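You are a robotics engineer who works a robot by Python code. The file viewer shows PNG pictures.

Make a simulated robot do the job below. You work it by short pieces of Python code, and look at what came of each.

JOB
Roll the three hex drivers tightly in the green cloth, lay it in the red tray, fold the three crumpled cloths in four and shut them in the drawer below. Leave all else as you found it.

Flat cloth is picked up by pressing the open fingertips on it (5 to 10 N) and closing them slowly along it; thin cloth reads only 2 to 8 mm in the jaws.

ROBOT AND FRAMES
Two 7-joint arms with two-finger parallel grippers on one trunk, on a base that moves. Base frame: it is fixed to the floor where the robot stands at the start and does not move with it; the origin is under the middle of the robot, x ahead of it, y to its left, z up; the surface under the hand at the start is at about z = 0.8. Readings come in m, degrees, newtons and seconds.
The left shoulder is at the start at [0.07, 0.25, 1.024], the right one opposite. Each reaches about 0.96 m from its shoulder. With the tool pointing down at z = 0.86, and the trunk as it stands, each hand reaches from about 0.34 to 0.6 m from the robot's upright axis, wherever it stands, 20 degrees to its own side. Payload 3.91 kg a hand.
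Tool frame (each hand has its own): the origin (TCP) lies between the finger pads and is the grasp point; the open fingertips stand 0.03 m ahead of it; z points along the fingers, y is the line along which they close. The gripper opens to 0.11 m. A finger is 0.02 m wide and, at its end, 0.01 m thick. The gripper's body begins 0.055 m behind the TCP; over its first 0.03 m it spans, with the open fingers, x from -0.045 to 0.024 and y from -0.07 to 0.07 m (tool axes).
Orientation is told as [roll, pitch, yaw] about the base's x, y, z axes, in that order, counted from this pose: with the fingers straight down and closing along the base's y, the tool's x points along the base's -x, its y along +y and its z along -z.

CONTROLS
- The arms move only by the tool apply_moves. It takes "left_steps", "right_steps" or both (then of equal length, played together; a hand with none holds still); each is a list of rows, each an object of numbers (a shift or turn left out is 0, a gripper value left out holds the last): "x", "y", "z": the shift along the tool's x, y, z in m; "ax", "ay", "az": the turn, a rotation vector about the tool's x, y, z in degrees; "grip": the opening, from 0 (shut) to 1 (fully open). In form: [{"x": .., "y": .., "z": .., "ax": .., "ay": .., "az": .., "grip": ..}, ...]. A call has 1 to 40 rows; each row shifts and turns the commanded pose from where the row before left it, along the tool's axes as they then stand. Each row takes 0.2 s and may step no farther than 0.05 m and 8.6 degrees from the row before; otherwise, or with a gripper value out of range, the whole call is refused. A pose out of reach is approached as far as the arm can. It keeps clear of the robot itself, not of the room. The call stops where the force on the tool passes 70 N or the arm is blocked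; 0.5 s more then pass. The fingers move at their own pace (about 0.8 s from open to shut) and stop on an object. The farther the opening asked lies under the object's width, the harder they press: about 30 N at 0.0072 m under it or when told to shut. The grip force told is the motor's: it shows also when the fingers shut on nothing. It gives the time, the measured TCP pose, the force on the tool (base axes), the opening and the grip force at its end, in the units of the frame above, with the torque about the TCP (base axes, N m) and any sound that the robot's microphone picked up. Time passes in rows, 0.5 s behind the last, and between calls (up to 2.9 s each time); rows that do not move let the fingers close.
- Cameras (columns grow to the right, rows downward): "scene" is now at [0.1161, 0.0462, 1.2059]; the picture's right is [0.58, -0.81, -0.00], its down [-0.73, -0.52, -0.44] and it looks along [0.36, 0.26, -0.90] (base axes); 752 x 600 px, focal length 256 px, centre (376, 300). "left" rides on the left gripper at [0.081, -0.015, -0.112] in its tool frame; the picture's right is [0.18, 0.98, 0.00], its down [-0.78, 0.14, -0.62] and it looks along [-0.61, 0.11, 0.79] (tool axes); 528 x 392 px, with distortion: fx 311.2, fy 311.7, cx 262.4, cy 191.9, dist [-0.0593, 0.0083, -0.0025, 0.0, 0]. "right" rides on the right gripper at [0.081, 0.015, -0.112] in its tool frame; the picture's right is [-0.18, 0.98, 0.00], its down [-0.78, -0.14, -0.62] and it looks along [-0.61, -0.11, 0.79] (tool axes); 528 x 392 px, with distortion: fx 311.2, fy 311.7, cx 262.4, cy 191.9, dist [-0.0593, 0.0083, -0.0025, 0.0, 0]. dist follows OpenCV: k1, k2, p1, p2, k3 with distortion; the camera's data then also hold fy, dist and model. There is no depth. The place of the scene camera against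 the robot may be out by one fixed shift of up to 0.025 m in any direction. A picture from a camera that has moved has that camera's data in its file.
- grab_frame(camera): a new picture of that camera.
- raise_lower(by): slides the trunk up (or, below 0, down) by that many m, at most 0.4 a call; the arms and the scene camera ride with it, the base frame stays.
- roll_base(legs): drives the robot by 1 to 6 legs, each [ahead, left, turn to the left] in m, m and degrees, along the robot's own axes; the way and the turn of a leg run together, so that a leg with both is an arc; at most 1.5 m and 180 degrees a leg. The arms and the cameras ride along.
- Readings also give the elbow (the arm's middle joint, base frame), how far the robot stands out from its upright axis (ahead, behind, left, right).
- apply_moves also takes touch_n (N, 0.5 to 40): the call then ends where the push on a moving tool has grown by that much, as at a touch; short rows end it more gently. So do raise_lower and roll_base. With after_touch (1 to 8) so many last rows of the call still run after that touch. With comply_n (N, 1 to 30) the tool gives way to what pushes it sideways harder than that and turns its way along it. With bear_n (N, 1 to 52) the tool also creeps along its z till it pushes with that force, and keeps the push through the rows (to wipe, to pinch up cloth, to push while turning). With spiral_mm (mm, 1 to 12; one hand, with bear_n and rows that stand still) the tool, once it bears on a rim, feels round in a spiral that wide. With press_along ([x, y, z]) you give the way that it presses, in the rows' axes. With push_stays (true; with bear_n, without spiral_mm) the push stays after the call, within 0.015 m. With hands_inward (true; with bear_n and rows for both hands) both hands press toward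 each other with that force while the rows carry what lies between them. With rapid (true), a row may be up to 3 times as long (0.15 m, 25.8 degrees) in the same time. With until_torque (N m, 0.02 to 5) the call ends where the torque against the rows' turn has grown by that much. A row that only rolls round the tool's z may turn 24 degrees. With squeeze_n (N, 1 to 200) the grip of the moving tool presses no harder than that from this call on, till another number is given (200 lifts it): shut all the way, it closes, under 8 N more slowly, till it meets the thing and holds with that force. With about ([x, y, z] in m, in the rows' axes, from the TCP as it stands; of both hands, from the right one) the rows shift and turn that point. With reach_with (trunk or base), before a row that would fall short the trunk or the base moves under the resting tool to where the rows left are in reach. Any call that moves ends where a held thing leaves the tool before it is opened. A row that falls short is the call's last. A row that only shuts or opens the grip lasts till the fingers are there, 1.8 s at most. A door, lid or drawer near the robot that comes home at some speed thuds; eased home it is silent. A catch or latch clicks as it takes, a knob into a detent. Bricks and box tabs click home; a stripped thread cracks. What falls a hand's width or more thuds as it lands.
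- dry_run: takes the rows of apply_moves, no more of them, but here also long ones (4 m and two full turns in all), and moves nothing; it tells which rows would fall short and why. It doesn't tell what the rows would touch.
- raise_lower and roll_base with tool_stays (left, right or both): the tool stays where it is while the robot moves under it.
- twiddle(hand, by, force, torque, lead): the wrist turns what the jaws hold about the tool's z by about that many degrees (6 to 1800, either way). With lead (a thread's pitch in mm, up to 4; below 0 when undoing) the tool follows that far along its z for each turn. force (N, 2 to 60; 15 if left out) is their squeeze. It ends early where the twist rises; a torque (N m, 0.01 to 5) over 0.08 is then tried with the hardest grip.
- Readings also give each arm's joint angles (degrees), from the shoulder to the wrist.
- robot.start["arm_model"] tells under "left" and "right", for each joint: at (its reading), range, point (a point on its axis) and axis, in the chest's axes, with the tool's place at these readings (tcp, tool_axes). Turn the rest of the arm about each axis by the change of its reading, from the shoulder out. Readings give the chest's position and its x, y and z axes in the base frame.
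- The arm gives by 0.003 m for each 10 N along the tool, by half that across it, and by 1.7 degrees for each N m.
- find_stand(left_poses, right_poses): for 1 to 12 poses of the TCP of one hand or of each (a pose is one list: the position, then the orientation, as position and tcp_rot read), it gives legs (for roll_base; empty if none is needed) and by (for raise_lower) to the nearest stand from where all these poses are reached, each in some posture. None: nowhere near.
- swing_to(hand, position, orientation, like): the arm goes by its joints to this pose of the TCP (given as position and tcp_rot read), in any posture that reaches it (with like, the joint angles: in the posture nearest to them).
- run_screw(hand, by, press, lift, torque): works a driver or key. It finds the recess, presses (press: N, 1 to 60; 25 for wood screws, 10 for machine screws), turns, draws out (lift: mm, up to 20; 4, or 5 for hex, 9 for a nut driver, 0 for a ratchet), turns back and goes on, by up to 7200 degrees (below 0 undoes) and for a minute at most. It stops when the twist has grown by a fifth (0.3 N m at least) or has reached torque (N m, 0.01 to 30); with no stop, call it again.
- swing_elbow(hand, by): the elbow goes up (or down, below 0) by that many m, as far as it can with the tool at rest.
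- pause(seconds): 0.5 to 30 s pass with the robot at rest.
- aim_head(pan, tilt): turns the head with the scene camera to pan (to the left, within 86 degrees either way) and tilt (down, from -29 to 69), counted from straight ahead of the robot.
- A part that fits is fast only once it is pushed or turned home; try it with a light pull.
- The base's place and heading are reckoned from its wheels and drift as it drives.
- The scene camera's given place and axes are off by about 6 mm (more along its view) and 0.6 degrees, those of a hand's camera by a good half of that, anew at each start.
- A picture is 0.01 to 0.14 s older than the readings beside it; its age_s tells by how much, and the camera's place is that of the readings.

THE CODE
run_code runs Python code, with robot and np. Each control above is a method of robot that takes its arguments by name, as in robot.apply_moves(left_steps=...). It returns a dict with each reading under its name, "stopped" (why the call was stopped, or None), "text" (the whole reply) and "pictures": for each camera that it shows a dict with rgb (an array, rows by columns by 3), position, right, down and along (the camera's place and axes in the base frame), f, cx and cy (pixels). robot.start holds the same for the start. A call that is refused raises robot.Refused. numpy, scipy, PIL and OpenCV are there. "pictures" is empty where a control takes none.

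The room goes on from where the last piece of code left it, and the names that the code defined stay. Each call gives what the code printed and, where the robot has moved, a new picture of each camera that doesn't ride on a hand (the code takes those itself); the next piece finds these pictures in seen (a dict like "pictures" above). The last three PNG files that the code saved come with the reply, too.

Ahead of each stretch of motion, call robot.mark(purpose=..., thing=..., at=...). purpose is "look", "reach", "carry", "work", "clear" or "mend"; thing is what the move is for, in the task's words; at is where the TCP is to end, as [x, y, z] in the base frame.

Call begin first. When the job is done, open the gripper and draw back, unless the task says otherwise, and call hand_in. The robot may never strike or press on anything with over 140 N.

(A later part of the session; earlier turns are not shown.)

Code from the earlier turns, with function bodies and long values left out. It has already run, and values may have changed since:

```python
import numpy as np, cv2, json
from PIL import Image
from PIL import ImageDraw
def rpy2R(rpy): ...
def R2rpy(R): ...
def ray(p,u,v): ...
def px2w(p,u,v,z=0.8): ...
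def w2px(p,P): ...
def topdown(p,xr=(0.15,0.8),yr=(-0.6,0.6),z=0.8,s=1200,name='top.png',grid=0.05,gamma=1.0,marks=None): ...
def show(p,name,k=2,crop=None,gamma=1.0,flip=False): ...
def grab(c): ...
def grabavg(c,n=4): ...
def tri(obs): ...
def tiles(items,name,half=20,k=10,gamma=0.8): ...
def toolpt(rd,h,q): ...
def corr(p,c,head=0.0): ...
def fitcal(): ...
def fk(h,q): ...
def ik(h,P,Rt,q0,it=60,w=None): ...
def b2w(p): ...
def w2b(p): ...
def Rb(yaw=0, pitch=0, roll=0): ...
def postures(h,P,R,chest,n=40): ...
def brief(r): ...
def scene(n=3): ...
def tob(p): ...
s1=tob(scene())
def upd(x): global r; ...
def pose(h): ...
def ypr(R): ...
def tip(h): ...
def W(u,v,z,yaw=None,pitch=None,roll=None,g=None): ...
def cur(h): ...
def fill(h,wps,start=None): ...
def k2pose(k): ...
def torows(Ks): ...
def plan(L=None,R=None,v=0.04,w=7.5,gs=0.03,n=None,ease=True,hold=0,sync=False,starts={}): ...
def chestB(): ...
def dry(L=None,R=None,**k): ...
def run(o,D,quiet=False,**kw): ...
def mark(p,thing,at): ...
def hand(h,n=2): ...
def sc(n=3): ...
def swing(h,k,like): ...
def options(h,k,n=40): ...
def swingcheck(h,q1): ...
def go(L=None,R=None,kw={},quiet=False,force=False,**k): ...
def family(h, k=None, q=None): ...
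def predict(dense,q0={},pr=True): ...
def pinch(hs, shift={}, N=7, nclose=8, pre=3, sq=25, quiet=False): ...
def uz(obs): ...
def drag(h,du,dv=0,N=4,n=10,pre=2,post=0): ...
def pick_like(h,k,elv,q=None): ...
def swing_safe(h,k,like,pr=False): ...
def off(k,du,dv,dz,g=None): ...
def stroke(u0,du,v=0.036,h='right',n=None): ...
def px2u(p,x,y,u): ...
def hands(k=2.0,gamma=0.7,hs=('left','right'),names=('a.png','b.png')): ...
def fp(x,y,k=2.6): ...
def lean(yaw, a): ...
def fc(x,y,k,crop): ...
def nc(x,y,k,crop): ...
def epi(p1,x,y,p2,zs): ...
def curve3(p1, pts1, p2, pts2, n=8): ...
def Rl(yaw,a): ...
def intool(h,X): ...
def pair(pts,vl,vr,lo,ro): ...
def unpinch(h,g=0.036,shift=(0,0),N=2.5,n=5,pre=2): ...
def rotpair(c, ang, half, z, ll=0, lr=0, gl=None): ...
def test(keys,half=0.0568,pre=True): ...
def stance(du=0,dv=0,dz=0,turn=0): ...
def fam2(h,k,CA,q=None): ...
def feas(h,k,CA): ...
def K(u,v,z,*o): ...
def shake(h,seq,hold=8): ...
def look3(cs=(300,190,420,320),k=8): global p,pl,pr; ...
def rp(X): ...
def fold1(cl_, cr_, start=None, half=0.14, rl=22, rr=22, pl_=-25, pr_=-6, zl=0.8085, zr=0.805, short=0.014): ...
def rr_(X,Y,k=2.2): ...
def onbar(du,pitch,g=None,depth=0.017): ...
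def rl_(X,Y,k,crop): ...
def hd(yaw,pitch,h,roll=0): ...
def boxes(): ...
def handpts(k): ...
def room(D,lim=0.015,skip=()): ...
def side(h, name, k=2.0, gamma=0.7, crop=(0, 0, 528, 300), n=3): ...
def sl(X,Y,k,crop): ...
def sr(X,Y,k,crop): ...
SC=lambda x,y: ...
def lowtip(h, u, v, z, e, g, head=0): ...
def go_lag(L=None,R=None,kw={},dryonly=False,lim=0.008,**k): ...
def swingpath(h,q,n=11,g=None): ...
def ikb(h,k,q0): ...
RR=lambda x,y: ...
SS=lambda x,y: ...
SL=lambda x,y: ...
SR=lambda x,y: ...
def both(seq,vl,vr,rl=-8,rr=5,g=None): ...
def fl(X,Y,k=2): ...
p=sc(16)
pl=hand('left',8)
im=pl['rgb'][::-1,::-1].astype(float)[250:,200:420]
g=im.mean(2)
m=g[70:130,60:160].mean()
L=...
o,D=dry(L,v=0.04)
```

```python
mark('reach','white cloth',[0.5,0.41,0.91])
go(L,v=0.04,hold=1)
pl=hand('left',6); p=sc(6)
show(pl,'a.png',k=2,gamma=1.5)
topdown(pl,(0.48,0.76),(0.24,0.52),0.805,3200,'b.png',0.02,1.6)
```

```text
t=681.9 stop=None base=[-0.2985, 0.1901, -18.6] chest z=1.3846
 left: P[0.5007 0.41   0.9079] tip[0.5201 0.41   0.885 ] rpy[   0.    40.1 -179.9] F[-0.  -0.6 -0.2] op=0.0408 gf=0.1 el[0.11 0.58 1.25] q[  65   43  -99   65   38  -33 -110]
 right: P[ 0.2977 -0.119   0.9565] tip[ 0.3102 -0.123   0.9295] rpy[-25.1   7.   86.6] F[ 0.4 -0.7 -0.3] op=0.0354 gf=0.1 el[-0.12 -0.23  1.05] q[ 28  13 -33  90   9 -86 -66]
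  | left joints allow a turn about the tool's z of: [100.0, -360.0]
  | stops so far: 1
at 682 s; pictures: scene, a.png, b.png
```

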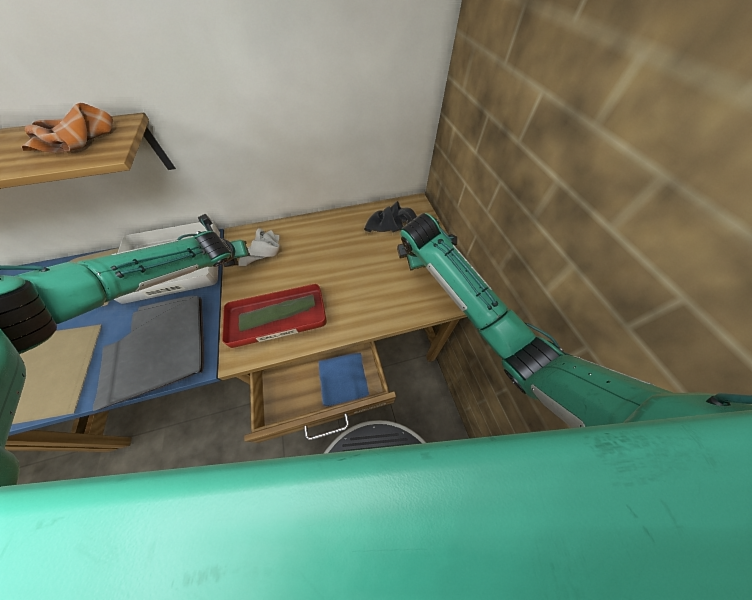

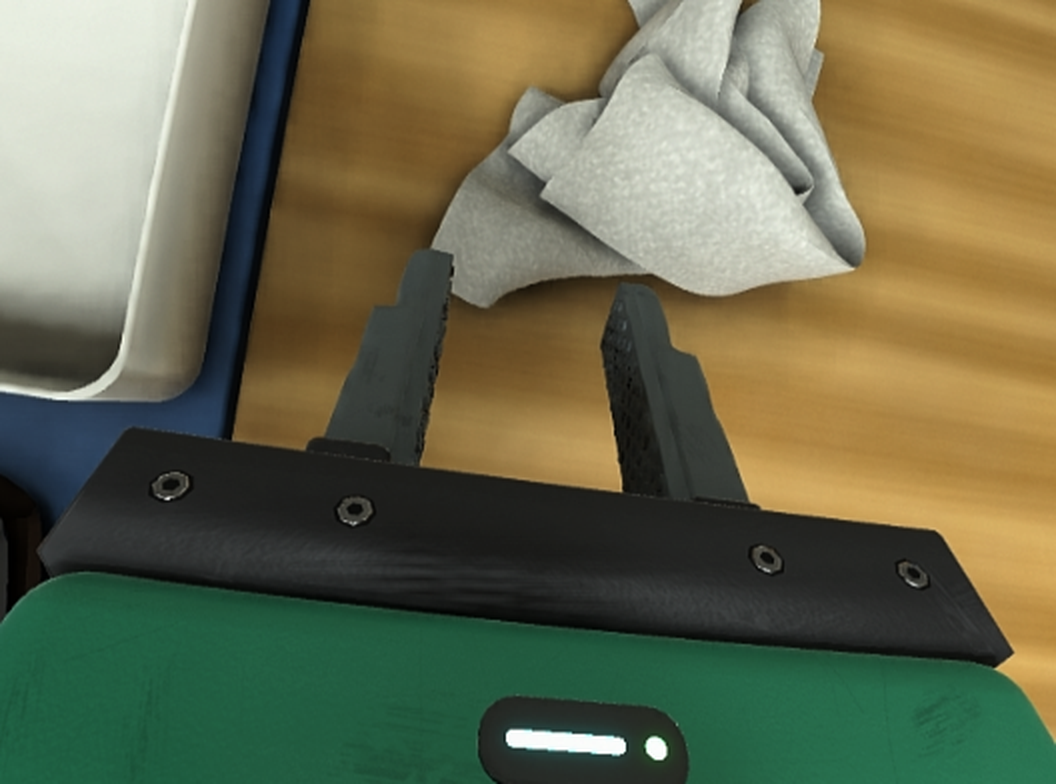

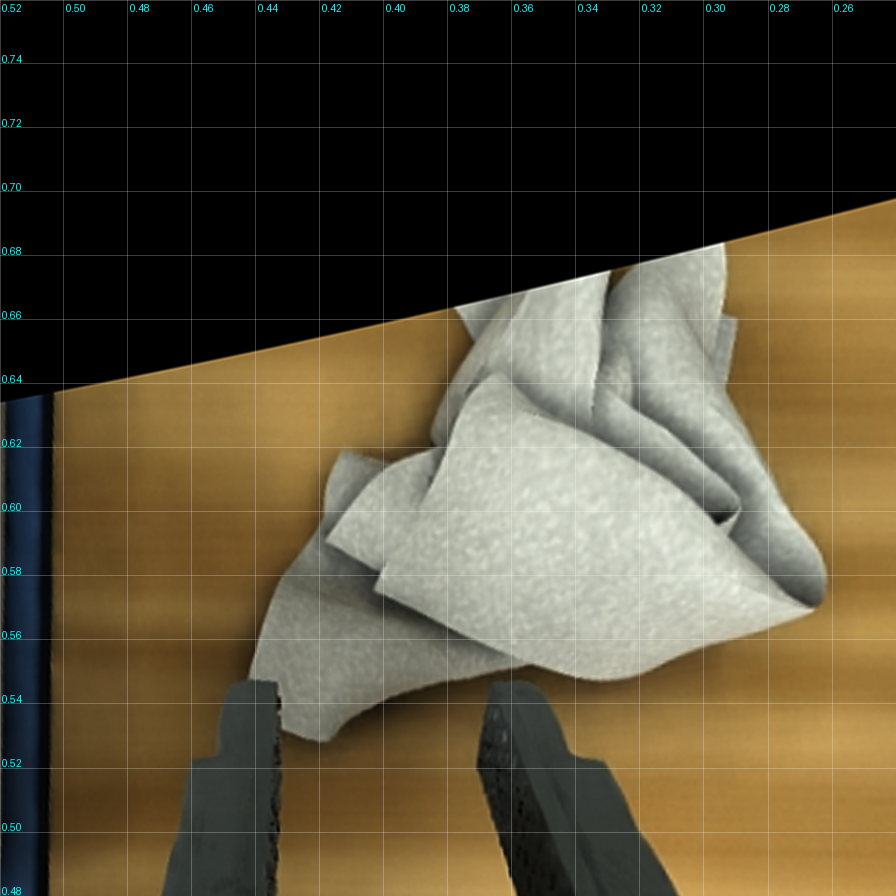

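```python
show(pl,'a.png',k=4,gamma=1.8,crop=(200,0,450,170))
show(p,'b.png',k=14,crop=(228,218,298,278),gamma=1.6)
c=w2px(s1,np.array([0.6,0.37,0.82])); print(c, s1['position'],p['position'],pl['position'])
cr1=(int(c[0]-50),int(c[1]-45),int(c[0]+50),int(c[1]+45)); show(s1,'c.png',k=10,crop=cr1,gamma=1.6); print(cr1)
```

```text
[293.63034463 281.32325398] [0.09388028 0.15736125 1.48790573] [-0.1787719   0.12473988  1.5483972 ] [0.48990297 0.42491861 1.046     ]
(243, 236, 343, 326)
at 682 s; pictures: a.png, b.png, c.png
```

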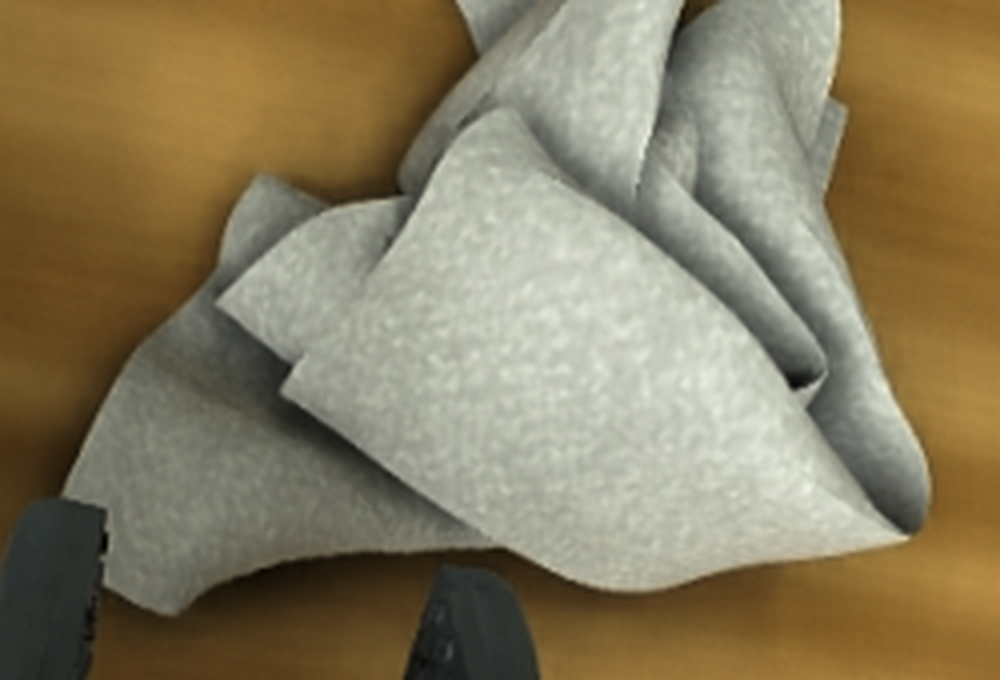

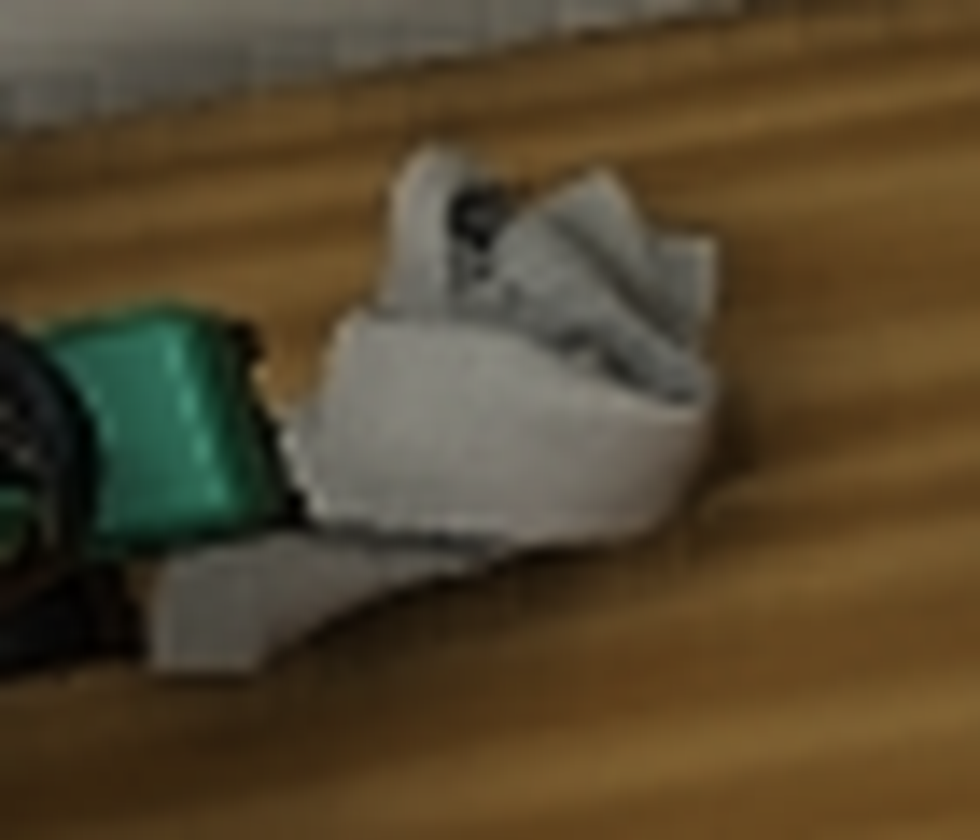

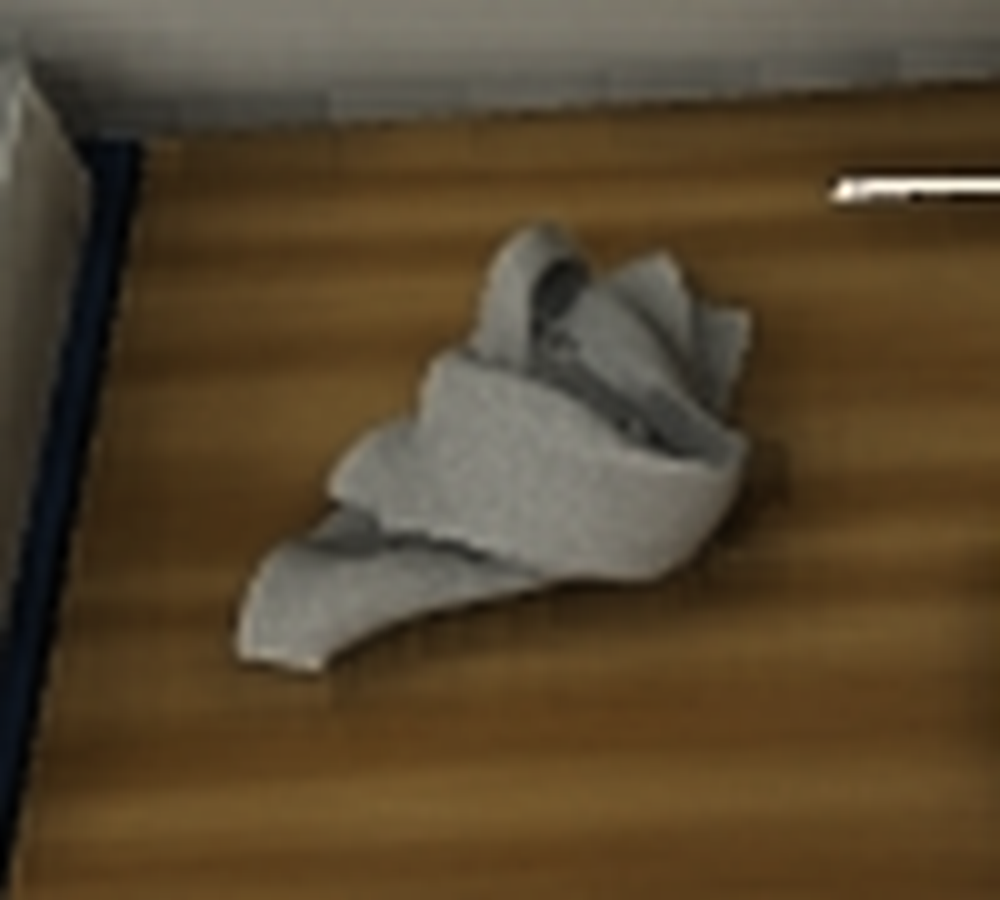

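```python
H=lambda x,y:(200+x/4-0.375,y/4-0.375); S=lambda x,y:(243+x/10-0.45,236+y/10-0.45); P_=lambda x,y:(228+x/14-0.46,218+y/14-0.46)
for n,a,b,c in (('C1',(282,393),(385,532),(312,515)),('C2',(217,302),(330,493),None),('apex',(500,110),(448,350),(352,312)),('C4',(847,105),(752,312),(718,238)),('tongue',(175,613),(322,672),(255,668)),('right',(910,540),(745,440),(715,385))):
    obs=[(pl,*H(*a)),(s1,*S(*b))]+([(p,*P_(*c))] if c else []); X,e=tri(obs); print(n,X.round(4),e)
print(curve3(pl,[H(282,393),H(400,475),H(500,545),H(600,587)],s1,[S(385,532),S(450,541),S(520,568),S(600,582),S(660,580)],6).round(3))
```

```text
C1 [0.5706 0.4025 0.8234] [array([ 2.7, -1.8]), array([1.1, 0.3]), array([-1.4,  0.3])]
C2 [0.5772 0.4187 0.8388] [array([ 0.2, -0.3]), array([-0. ,  0.1])]
apex [0.6138 0.3777 0.8534] [array([ 0.5, -2.7]), array([1.2, 1.1]), array([-1.1, -0.5])]
C4 [0.659  0.2919 0.811 ] [array([ 1.6, -2.3]), array([1.2, 0.2]), array([-1.1,  0.4])]
tongue [0.5259 0.4183 0.8184] [array([-0.9,  0.8]), array([ 1.3, -0.3]), array([-1. ,  0.1])]
right [0.5639 0.288  0.8496] [array([ 10.1, -11.7]), array([0.3, 3.6]), array([-1.1, -0.3])]
[[0.568 0.404 0.829 0.49 ]
 [0.556 0.395 0.845 0.004]
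 [0.548 0.386 0.854 0.019]
 [0.541 0.377 0.862 0.005]
 [0.539 0.364 0.854 0.004]
 [0.539 0.346 0.841 0.018]]
at 682 s; pictures: none, as the robot has not moved
```

```python
def pinchk(c,head,a,g,z,yaw=-180):
    # c: where the low corner of the tips is to touch; head: heading; a: lean
    o=hd(yaw,-a,head); d=np.array([np.cos(np.radians(head)),np.sin(np.radians(head))]); s=0.01*np.cos(np.radians(a))
    return W(*(np.array(c)+s*d),z+0.01*np.sin(np.radians(a)),*o,g)
def pinchv(h,N=7,nclose=8,pre=3,sq=25,shift=(0,0)):
    k=cur(h); g=k[6]; Ks=[k.copy() for i in range(pre+1)]; s=np.array(list(shift)+[0])
    for i in range(1,nclose+1):
        a=k.copy(); a[:3]+=s*i/nclose; a[6]=g*(1-i/nclose); Ks.append(a)
    Ks+=[Ks[-1].copy()]*2; D={h:np.array(Ks)}; dn=k2pose(k)[1].T@np.array([0,0,-1.])
    return run({h+'_steps':torows(D[h])},D,bear_n=N,squeeze_n=sq,press_along=[float(x) for x in dn])
cc=(0.562,0.375)
for a in (25,30,35,40):
    k=pinchk(cc,-32,a,0.038,0.803); print(a,np.round(k,3),feas('left',np.array(k),stance()))
L=[pinchk(cc,-32,35,0.038,0.868),pinchk(cc,-32,35,0.038,0.805)]
o,D=dry(L,v=0.02); room(D,0.03)
```

```text
25 [   0.57     0.37     0.807 -209.524  -21.576  -12.941    0.038] NO(0.029)
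30 [   0.569    0.37     0.808 -208.42   -26.087  -15.365    0.038] NO(0.021)
35 [   0.569    0.371    0.809 -207.106  -30.702  -17.695    0.038] NO(0.014)
40 [   0.568    0.371    0.809 -205.579  -35.436  -19.915    0.038] NO(0.006)
11 rows: left hand would fall short: row 4, 5, 6, 7, 8, 9, 10, 11 (row 4: joint 7 at its end (1 is at the shoulder); short by 0.008 m and 4.0 degrees; the last pose is in reach with the trunk moved by -0.15 m; with reach_with the robot looks for a place from which the rows are in reach)
 model left err 0.0618 elbow v 0.5 0.58 zmin 1.24 j6 32 end [0.14 0.5  1.24] [  68.   31. -119.   43.   91.  -11. -171.]
  shelf distance 0.167
  left {'fingers/bench': (0.004, 11)}
at 682 s; pictures: scene
```

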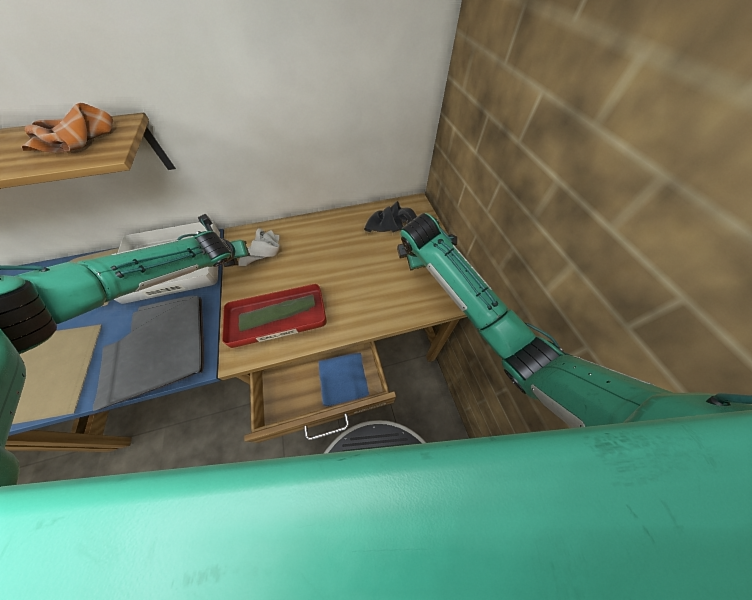

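```python
kl=cur('left'); kr=cur('right')
up=lambda k,d:[k[0],k[1],k[2]+d,*k[3:]]
o,D=dry([up(kl,0.15)],[up(kr,0.15)],v=0.03)
for a in (20,25,30):
    L=[up(kl,0.15),up(pinchk(cc,-32,a,0.038,0.868),0.15),up(pinchk(cc,-32,a,0.038,0.803),0.15)]
    o,D=dry(L,v=0.03)
```

```text
7 rows: every row is in reach
 model left err 0.0002 elbow v 0.58 0.62 zmin 1.25 j6 45 end [0.1  0.62 1.33] [  78.   51.  -98.   80.   48.  -45. -118.]
 model right err 0.0001 elbow v -0.23 -0.23 zmin 1.05 j6 105 end [-0.06 -0.23  1.08] [  37.   12.  -30.  100.   14. -105.  -68.]
  shelf distance 0.166
18 rows: left hand would fall short: row 13, 14, 15, 16, 17, 18 (row 13: joint 7 at its end (1 is at the shoulder); short by 0.013 m and 7.0 degrees; another posture of the arm reaches the last pose; with reach_with the robot looks for a place from which the rows are in reach)
 model left err 0.0907 elbow v 0.54 0.62 zmin 1.25 j6 47 end [0.15 0.54 1.35] [  85.   37. -118.   53.   94.  -40. -171.]
  shelf distance 0.089
17 rows: left hand would fall short: row 12, 13, 14, 15, 16, 17 (row 12: joint 7 at its end (1 is at the shoulder); short by 0.009 m and 4.0 degrees; another posture of the arm reaches the last pose; with reach_with the robot looks for a place from which the rows are in reach)
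 model left err 0.0753 elbow v 0.55 0.62 zmin 1.25 j6 45 end [0.15 0.55 1.34] [  84.   38. -118.   55.   93.  -34. -171.]
  shelf distance 0.09
17 rows: left hand would fall short: row 12, 13, 14, 15, 16 (row 12: joint 7 at its end (1 is at the shoulder); short by 0.007 m and 3.0 degrees; another posture of the arm reaches the last pose; with reach_with the robot looks for a place from which the rows are in reach)
 model left err 0.0666 elbow v 0.57 0.62 zmin 1.25 j6 45 end [0.14 0.57 1.31] [  77.   41. -104.   58.   82.  -34. -171.]
  shelf distance 0.101
at 682 s; pictures: scene
```

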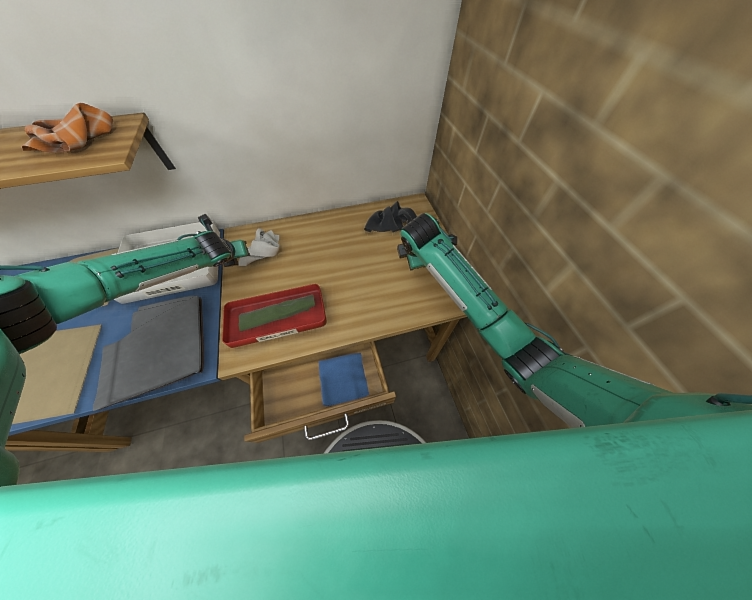

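```python
mark('reach','white cloth',[0.555,0.38,0.835])
x=upd(robot.raise_lower(by=-0.15,tool_stays='both')); brief(x)
k=pinchk(cc,-32,25,0.038,0.868)
for a in family('left',np.array(k))[::2]: print(a[0].round(),a[1].round(2))
pl=hand('left',4); p=sc(6)
```

```text
t=684.6 stop=None base=[-0.2985, 0.1901, -18.6] chest z=1.235
 left: P[0.5003 0.4096 0.909 ] tip[0.5196 0.4097 0.8861] rpy[  -0.1   40.1 -180. ] F[ 0.1 -0.6  0. ] op=0.0408 gf=0.1 el[0.1  0.63 1.18] q[  79   51 -100   81   48  -45 -117]
 right: P[ 0.2975 -0.1192  0.9579] tip[ 0.3101 -0.1233  0.9309] rpy[-25.1   7.1  86.7] F[ 0.6 -0.5 -0.1] op=0.0354 gf=0.0 el[-0.07 -0.23  0.93] q[  37   12  -30  100   14 -105  -68]
  | stops so far: 1
[  83.   43. -103.   60.   84.  -45. -171.] [0.13 0.58 1.2 ]
at 685 s; pictures: scene
```

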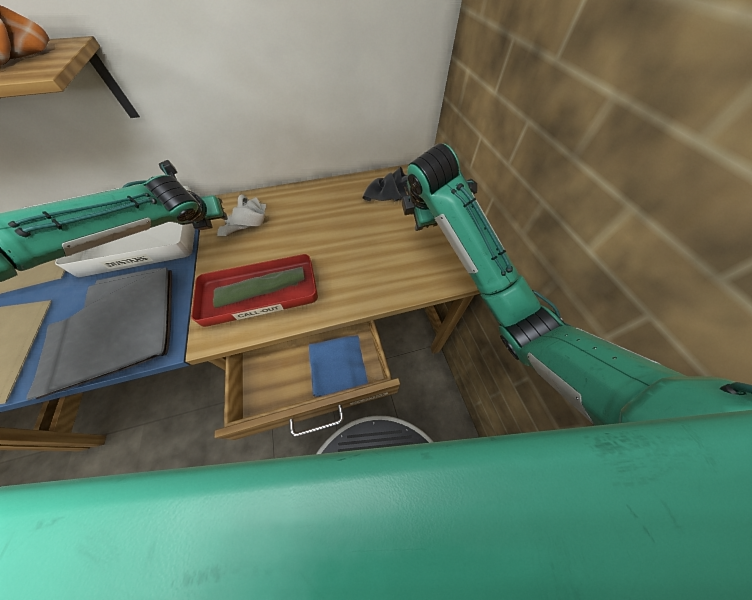

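```python
for a in family('left')[::2]: print(a[0].round(),a[1].round(2))
print()
k=pinchk(cc,-32,25,0.038,0.868)
for a in family('left',np.array(k),[50,15,-40,70,30,-60,-130])[::2]: print(a[0].round(),a[1].round(2))
show(p,'a.png',k=14,crop=(208,180,278,245),gamma=1.6)
```

```text
[  33.   18.   -2.   80.   12.  -73. -171.] [0.03 0.46 0.93]
[  34.   27.  -13.   80.   19.  -71. -162.] [0.04 0.51 0.95]
[  38.   35.  -26.   80.   26.  -67. -153.] [0.04 0.56 0.98]
[  43.   42.  -40.   80.   32.  -63. -144.] [0.06 0.59 1.02]
[  51.   47.  -55.   80.   38.  -58. -137.] [0.07 0.61 1.06]
[  60.   50.  -70.   80.   42.  -54. -130.] [0.08 0.62 1.1 ]
[  69.   51.  -85.   80.   46.  -49. -124.] [0.09 0.63 1.14]
[  79.   51. -100.   80.   49.  -44. -118.] [0.1  0.62 1.18]
[  88.   49. -115.   80.   51.  -39. -111.] [0.11 0.61 1.22]
[  97.   45. -130.   80.   54.  -33. -104.] [0.13 0.59 1.26]
[ 103.   40. -144.   80.   54.  -27.  -94.] [0.14 0.56 1.29]

[  82.   43. -100.   60.   83.  -46. -171.] [0.14 0.58 1.19]
at 685 s; pictures: a.png
```

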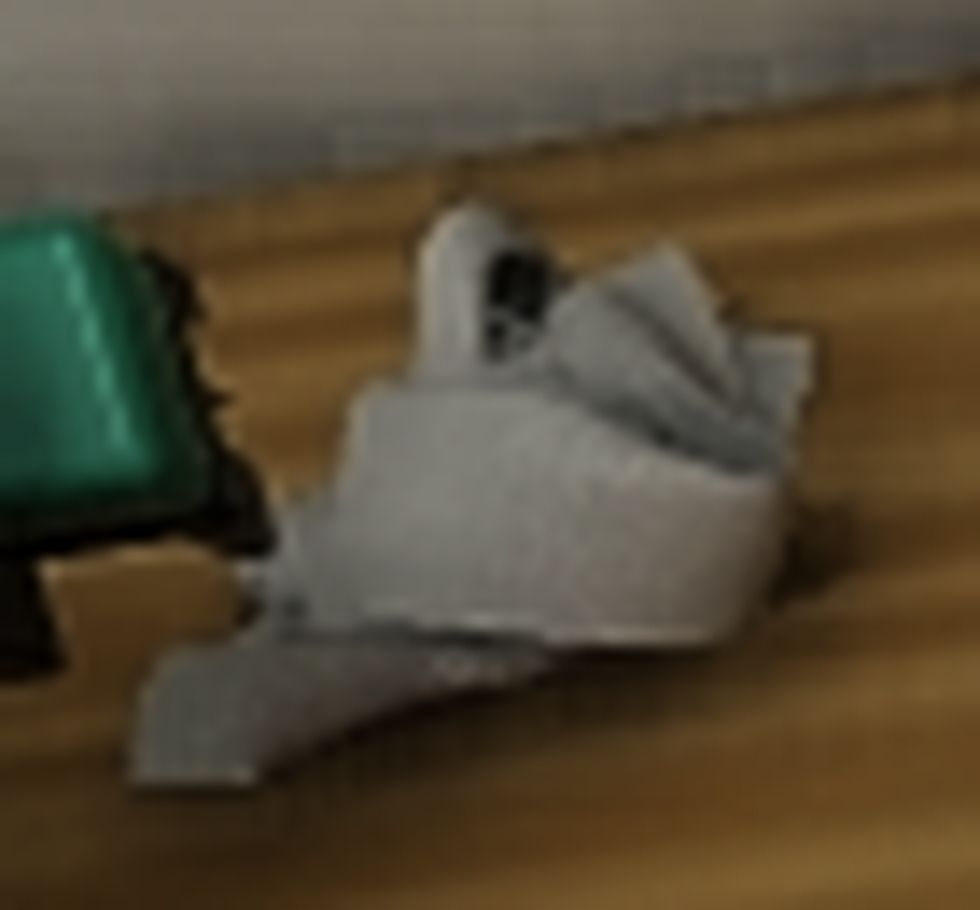

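```python
for hdg,a in ((-16,25),(-22,25),(-22,32),(-26,32)):
    L=[pinchk(cc,hdg,a,0.038,0.868),pinchk(cc,hdg,a,0.038,0.803)]
    print(hdg,a); o,D=dry(L,v=0.02)
```

```text
-16 25
9 rows: every row is in reach
 model left err 0.0002 elbow v 0.51 0.62 zmin 1.14 j6 49 end [0.15 0.51 1.14] [  74.   33.  -98.   45.   88.  -44. -171.]
  shelf distance 0.163
-22 25
9 rows: left hand would fall short: row 5, 7, 8 (row 5: joint 7 at its end (1 is at the shoulder); short by 0.006 m and 1.0 degrees; another posture of the arm reaches the last pose; with reach_with the robot looks for a place from which the rows are in reach)
 model left err 0.025 elbow v 0.53 0.62 zmin 1.16 j6 47 end [0.15 0.53 1.16] [  79.   35. -109.   49.   93.  -39. -171.]
  shelf distance 0.156
-22 32
8 rows: left hand would fall short: row 7, 8 (row 7: joint 7 at its end (1 is at the shoulder); short by 0.019 m and 0.0 degrees; another posture of the arm reaches the last pose; with reach_with the robot looks for a place from which the rows are in reach)
 model left err 0.0072 elbow v 0.54 0.62 zmin 1.15 j6 44 end [0.15 0.54 1.15] [  77.   37. -106.   53.   90.  -32. -171.]
  shelf distance 0.171
-26 32
9 rows: left hand would fall short: row 5, 7, 8 (row 5: joint 7 at its end (1 is at the shoulder); short by 0.006 m and 1.0 degrees; another posture of the arm reaches the last pose; with reach_with the robot looks for a place from which the rows are in reach)
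 model left err 0.0359 elbow v 0.56 0.62 zmin 1.15 j6 44 end [0.14 0.56 1.15] [  75.   40. -102.   55.   84.  -33. -171.]
  shelf distance 0.165
at 685 s; pictures: scene
```

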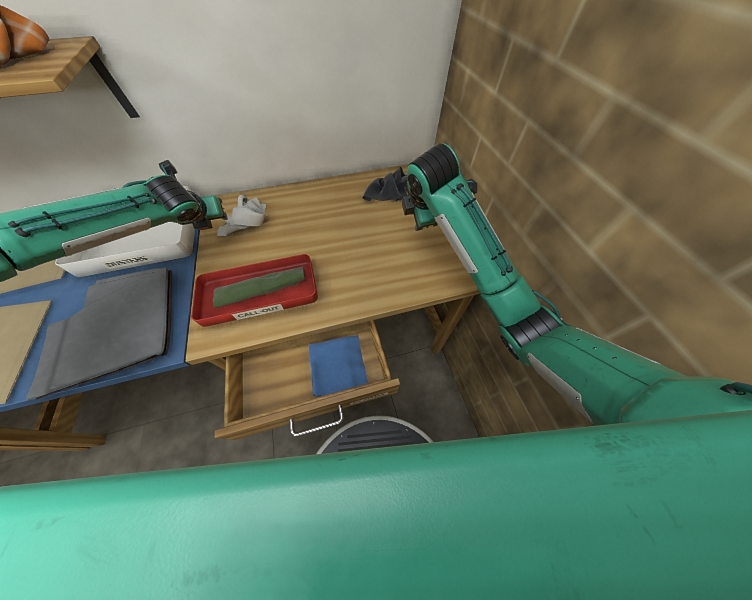

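```python
pl0=pl; cc=(0.565,0.375)
go([pinchk(cc,-15,30,0.038,0.864)],v=0.02,hold=1)
pl=hand('left',6); show(pl,'a.png',k=2.5,gamma=1.8,crop=(100,0,500,260)); show(pl0,'b.png',k=4,gamma=1.8,crop=(200,0,450,170))
```

```text
t=686.1 stop=None base=[-0.2985, 0.1901, -18.6] chest z=1.2351
 left: P[0.5591 0.3766 0.8938] tip[0.5735 0.3728 0.8677] rpy[ -0.1  29.7 165. ] F[-0.1 -0.6 -0.2] op=0.0378 gf=0.0 el[0.14 0.55 1.17] q[  79   39  -98   57   81  -44 -161]
 right: P[ 0.297  -0.1194  0.9566] tip[ 0.3095 -0.1235  0.9296] rpy[-25.1   7.1  86.7] F[ 0.6 -0.6 -0.4] op=0.0354 gf=0.0 el[-0.07 -0.24  0.93] q[  37   12  -30  100   14 -105  -68]
  | left joints allow a turn about the tool's z of: [10.0, -340.0]
  | stops so far: 1
at 686 s; pictures: scene, a.png, b.png
```

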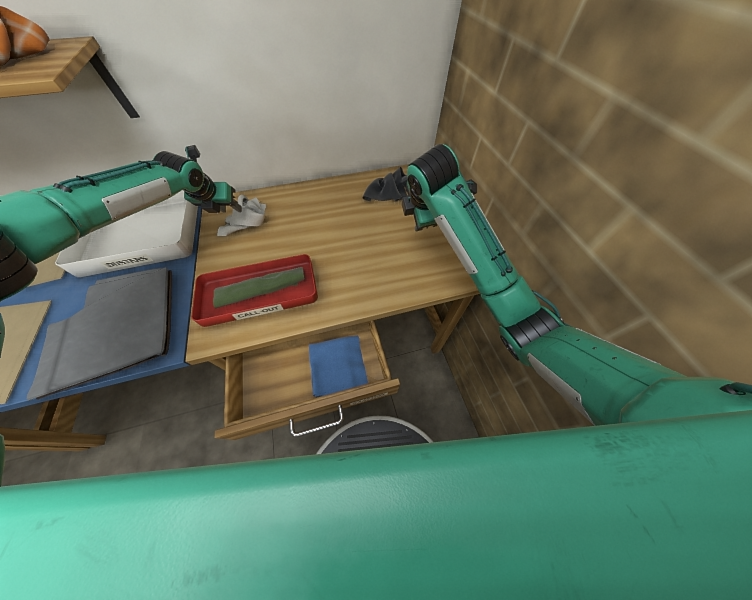

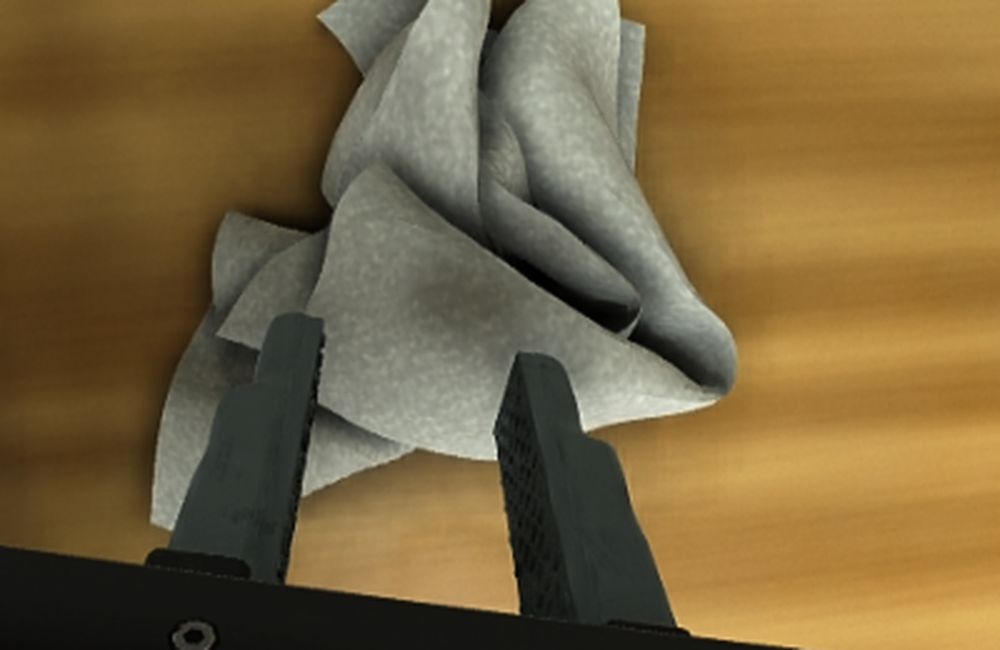

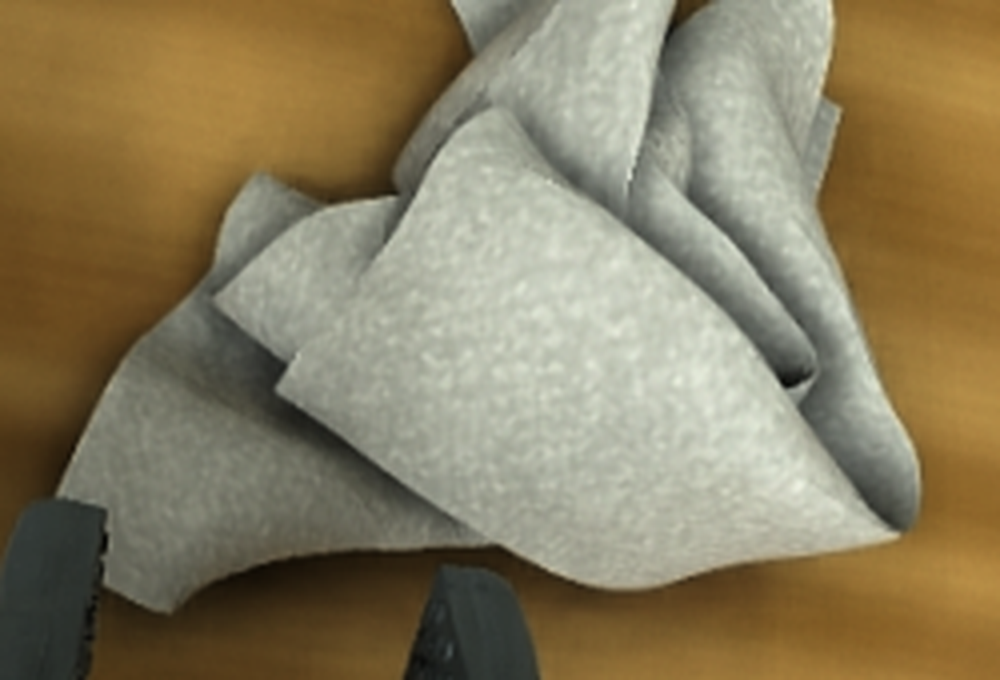

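```python
H2=lambda x,y:(100+x/2.5-0.3,y/2.5-0.3)
for n,a,b in (('C2',(213,302),(216,335)),('apex',(495,108),(380,164)),('C3',(260,173),(228,212)),('C4',(842,105),(645,25)),('right',(900,538),(722,398)),('kink',(797,390),(622,332))):
    X,e=tri([(pl0,*H(*a)),(pl,*H2(*b))]); print(n,X.round(4),e)
print(curve3(pl,[H2(320,405),H2(370,430),H2(415,447),H2(460,458),H2(497,460)],pl0,[H(277,393),H(395,475),H(495,545),H(560,577),H(615,588),H(700,575),H(780,555)],5).round(3))
print(curve3(pl,[H2(308,310),H2(325,260),H2(335,210),H2(360,178)],pl0,[H(277,393),H(297,355),H(370,268),H(405,205),H(440,145),H(495,108)],5).round(3))
I=Image.open('a.png'); Dr=ImageDraw.Draw(I)
k=np.array(pinchk(cc,-15,30,0.038,0.835)); P,R=k2pose(k)
for s in (-1,1):
    q=[w2px(pl,P+R@np.array([x_,s*y_,0.03])) for x_,y_ in ((-0.01,0.019),(-0.01,0.028),(0.01,0.028),(0.01,0.019))]
    Dr.polygon([((a[0]-100+0.3)*2.5,(a[1]+0.3)*2.5) for a in q],outline=(255,0,0))
I.save('a.png')
I=Image.open('b.png'); Dr=ImageDraw.Draw(I)
for s in (-1,1):
    q=[w2px(pl0,P+R@np.array([x_,s*y_,0.03])) for x_,y_ in ((-0.01,0.019),(-0.01,0.028),(0.01,0.028),(0.01,0.019))]
    Dr.polygon([((a[0]-200+0.375)*4,(a[1]+0.375)*4) for a in q],outline=(255,0,0))
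I.save('b.png')
```

```text
C2 [0.5873 0.419  0.8142] [array([-0.3, -0.2]), array([0.4, 0.1])]
apex [0.6233 0.3728 0.8351] [array([1.4, 0.9]), array([-1.9, -0.7])]
C3 [0.6216 0.4131 0.8006] [array([-0.3, -0.3]), array([0.4, 0.1])]
C4 [0.6636 0.2882 0.8011] [array([-0.1, -0. ]), array([ 0.1, -0. ])]
right [0.5573 0.2899 0.8397] [array([-0.5, -0.2]), array([0.6, 0.1])]
kink [0.5765 0.3189 0.8496] [array([-1. , -0.4]), array([1.2, 0.3])]
[[0.566 0.393 0.817 0.171]
 [0.559 0.383 0.821 0.167]
 [0.553 0.372 0.822 0.11 ]
 [0.548 0.36  0.82  0.228]
 [0.545 0.346 0.818 0.054]]
[[0.589 0.393 0.853 0.011]
 [0.594 0.389 0.873 0.   ]
 [0.61  0.386 0.811 0.004]
 [0.62  0.382 0.804 0.004]
 [0.619 0.377 0.839 0.01 ]]
at 686 s; pictures: a.png, b.png
```

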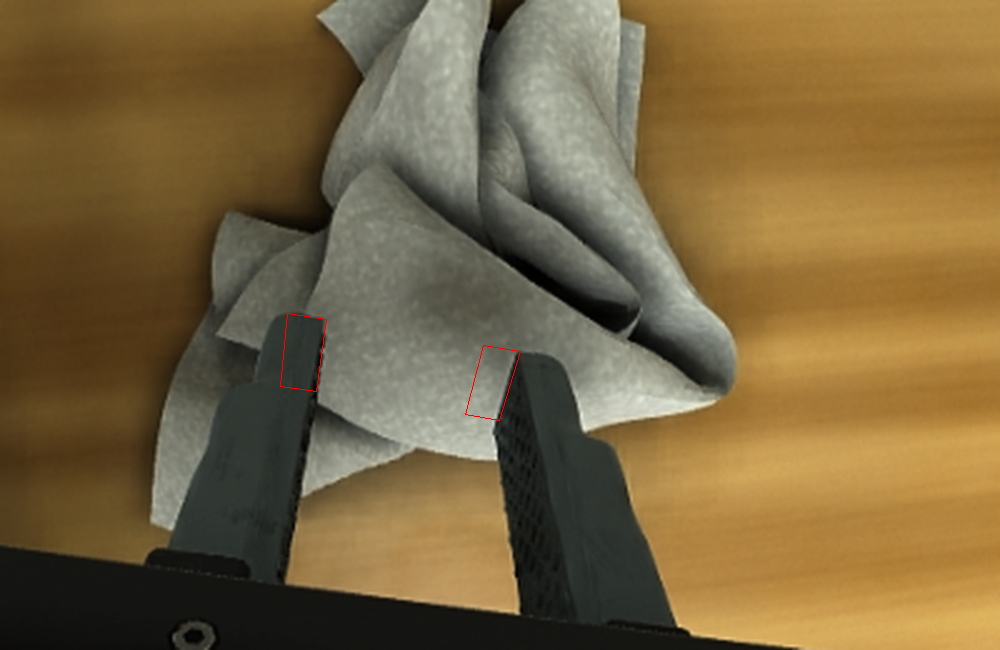

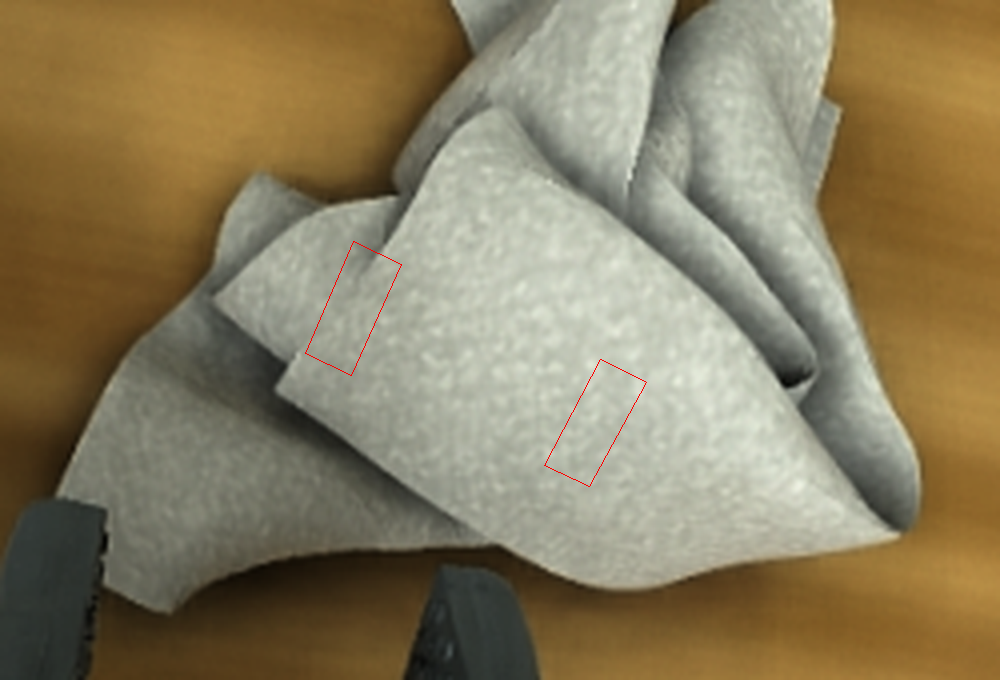

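```python
cc=(0.567,0.3695)
go([pinchk(cc,-15,30,0.038,0.842),pinchk(cc,-15,30,0.038,0.809)],v=0.012)
pl=hand('left',4); show(pl,'a.png',k=2.5,gamma=1.5,crop=(100,0,500,260))
```

```text
t=687.9 stop=None base=[-0.2985, 0.1901, -18.6] chest z=1.2351
 left: P[0.5616 0.3715 0.8404] tip[0.5761 0.3676 0.8145] rpy[  0.   30.2 165.1] F[-0.  -0.5  0.5] op=0.0378 gf=0.2 el[0.15 0.53 1.14] q[  74   36  -97   51   81  -40 -163]
 right: P[ 0.2971 -0.1195  0.9565] tip[ 0.3096 -0.1236  0.9295] rpy[-25.1   7.1  86.7] F[ 0.6 -0.6 -0.6] op=0.0354 gf=0.0 el[-0.07 -0.24  0.93] q[  37   12  -30  100   14 -105  -68]
  | left joints allow a turn about the tool's z of: [0.0, -340.0]
  | stops so far: 1
at 688 s; pictures: scene, a.png
```

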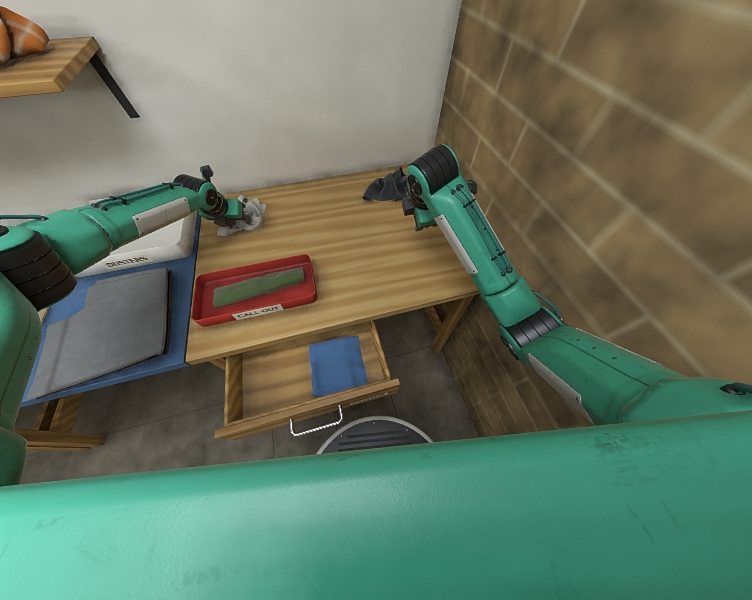

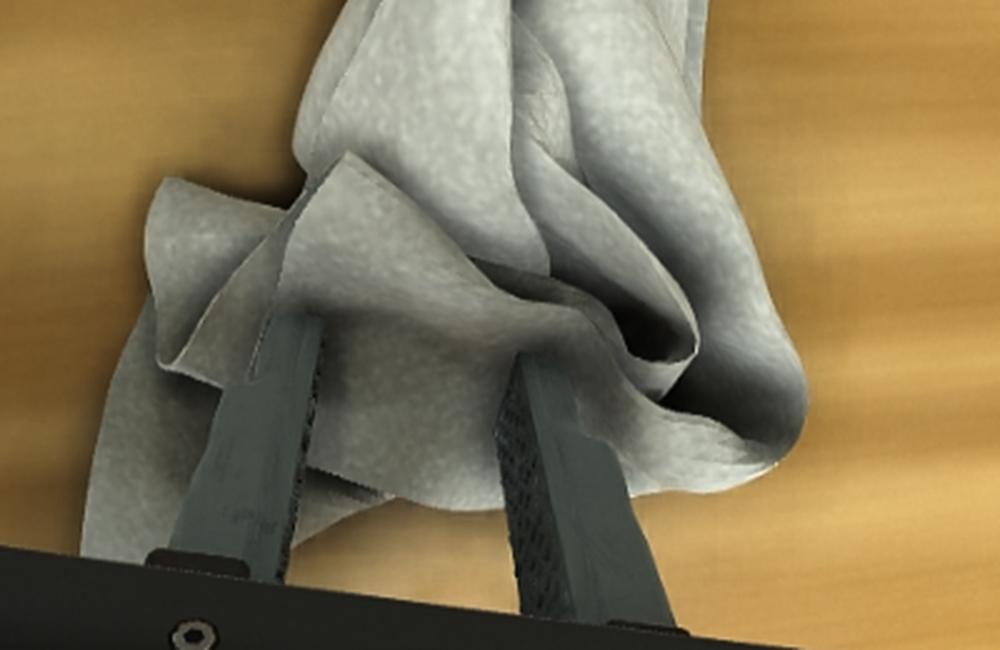

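```python
pinchv('left',N=6,nclose=8,pre=3,sq=25)
pl=hand('left',4); show(pl,'a.png',k=2.5,gamma=1.3,crop=(100,0,500,260))
```

```text
t=691.0 stop=None base=[-0.2984, 0.1901, -18.6] chest z=1.235
 left: P[0.5622 0.3713 0.8337] tip[0.5768 0.3673 0.8078] rpy[  0.2  30.4 165. ] F[0.6 0.4 6.4] op=0.003 gf=26.6 el[0.15 0.53 1.13] q[  73   35  -96   50   81  -39 -164]
 right: P[ 0.2967 -0.1196  0.9566] tip[ 0.3092 -0.1237  0.9296] rpy[-25.1   7.1  86.7] F[ 0.6 -0.8 -0.3] op=0.0354 gf=0.2 el[-0.07 -0.24  0.93] q[  37   12  -30  100   14 -105  -68]
  | left joints allow a turn about the tool's z of: [0.0, -340.0]
  | stops so far: 1
at 691 s; pictures: scene, a.png
```

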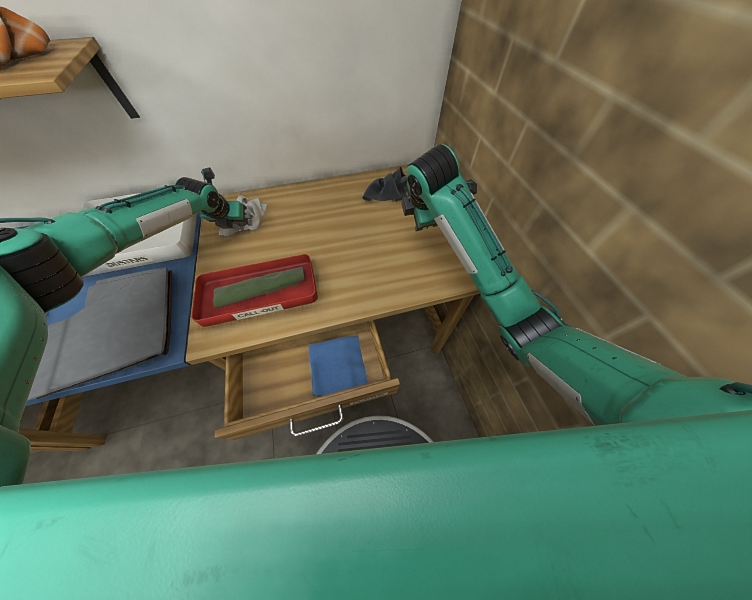

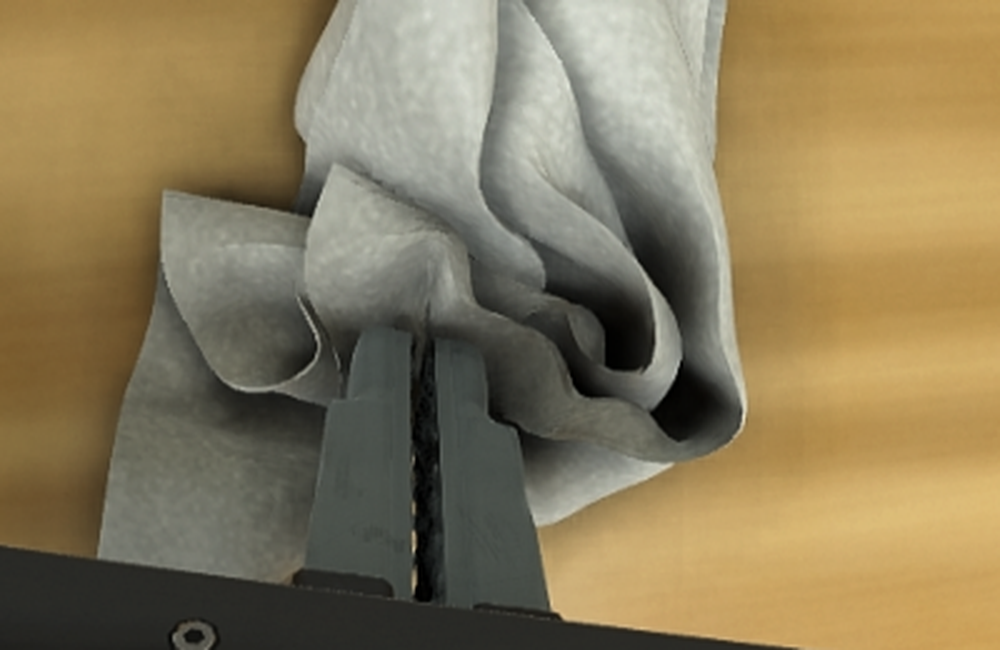

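```python
mark('carry','white cloth',[0.35,0.06,1.235])
L=[W(0.572,0.36,0.85,-190,-30,-5),W(0.55,0.27,0.94,-182,-33,-10),W(0.49,0.14,1.02,-174,-35,-14),W(0.42,0.075,1.06,-170,-35,-15)]
o,D=dry(L,v=0.03)
go(L,v=0.03,kw=dict(squeeze_n=200))
pl=hand('left',4); p=sc(4); show(pl,'a.png',k=2,gamma=1.2); show(p,'b.png',k=4,crop=(220,80,460,320),gamma=1.0)
```

```text
17 rows: every row is in reach
 model left err 0.0002 elbow v 0.48 0.55 zmin 1.13 j6 65 end [0.18 0.48 1.25] [ 92.  29. -93.  92.  61. -65. -93.]
  shelf distance 0.192
t=694.9 stop=None base=[-0.2985, 0.1901, -18.6] chest z=1.2356
 left: P[0.4035 0.0809 1.0798] tip[0.42   0.0732 1.056 ] rpy[  21.1   31.7 -168.6] F[-0.3 -0.3 -0.5] op=0.0027 gf=27.4 el[0.18 0.48 1.24] q[ 91  28 -92  93  60 -66 -93]
 right: P[ 0.2971 -0.1197  0.9566] tip[ 0.3096 -0.1238  0.9296] rpy[-25.1   7.   86.7] F[ 0.4 -0.7 -0.4] op=0.0354 gf=0.0 el[-0.07 -0.24  0.93] q[  37   12  -30  100   14 -105  -68]
  | left joints allow a turn about the tool's z of: [90.0, -320.0]
  | stops so far: 1
at 696 s; pictures: scene, a.png, b.png
```

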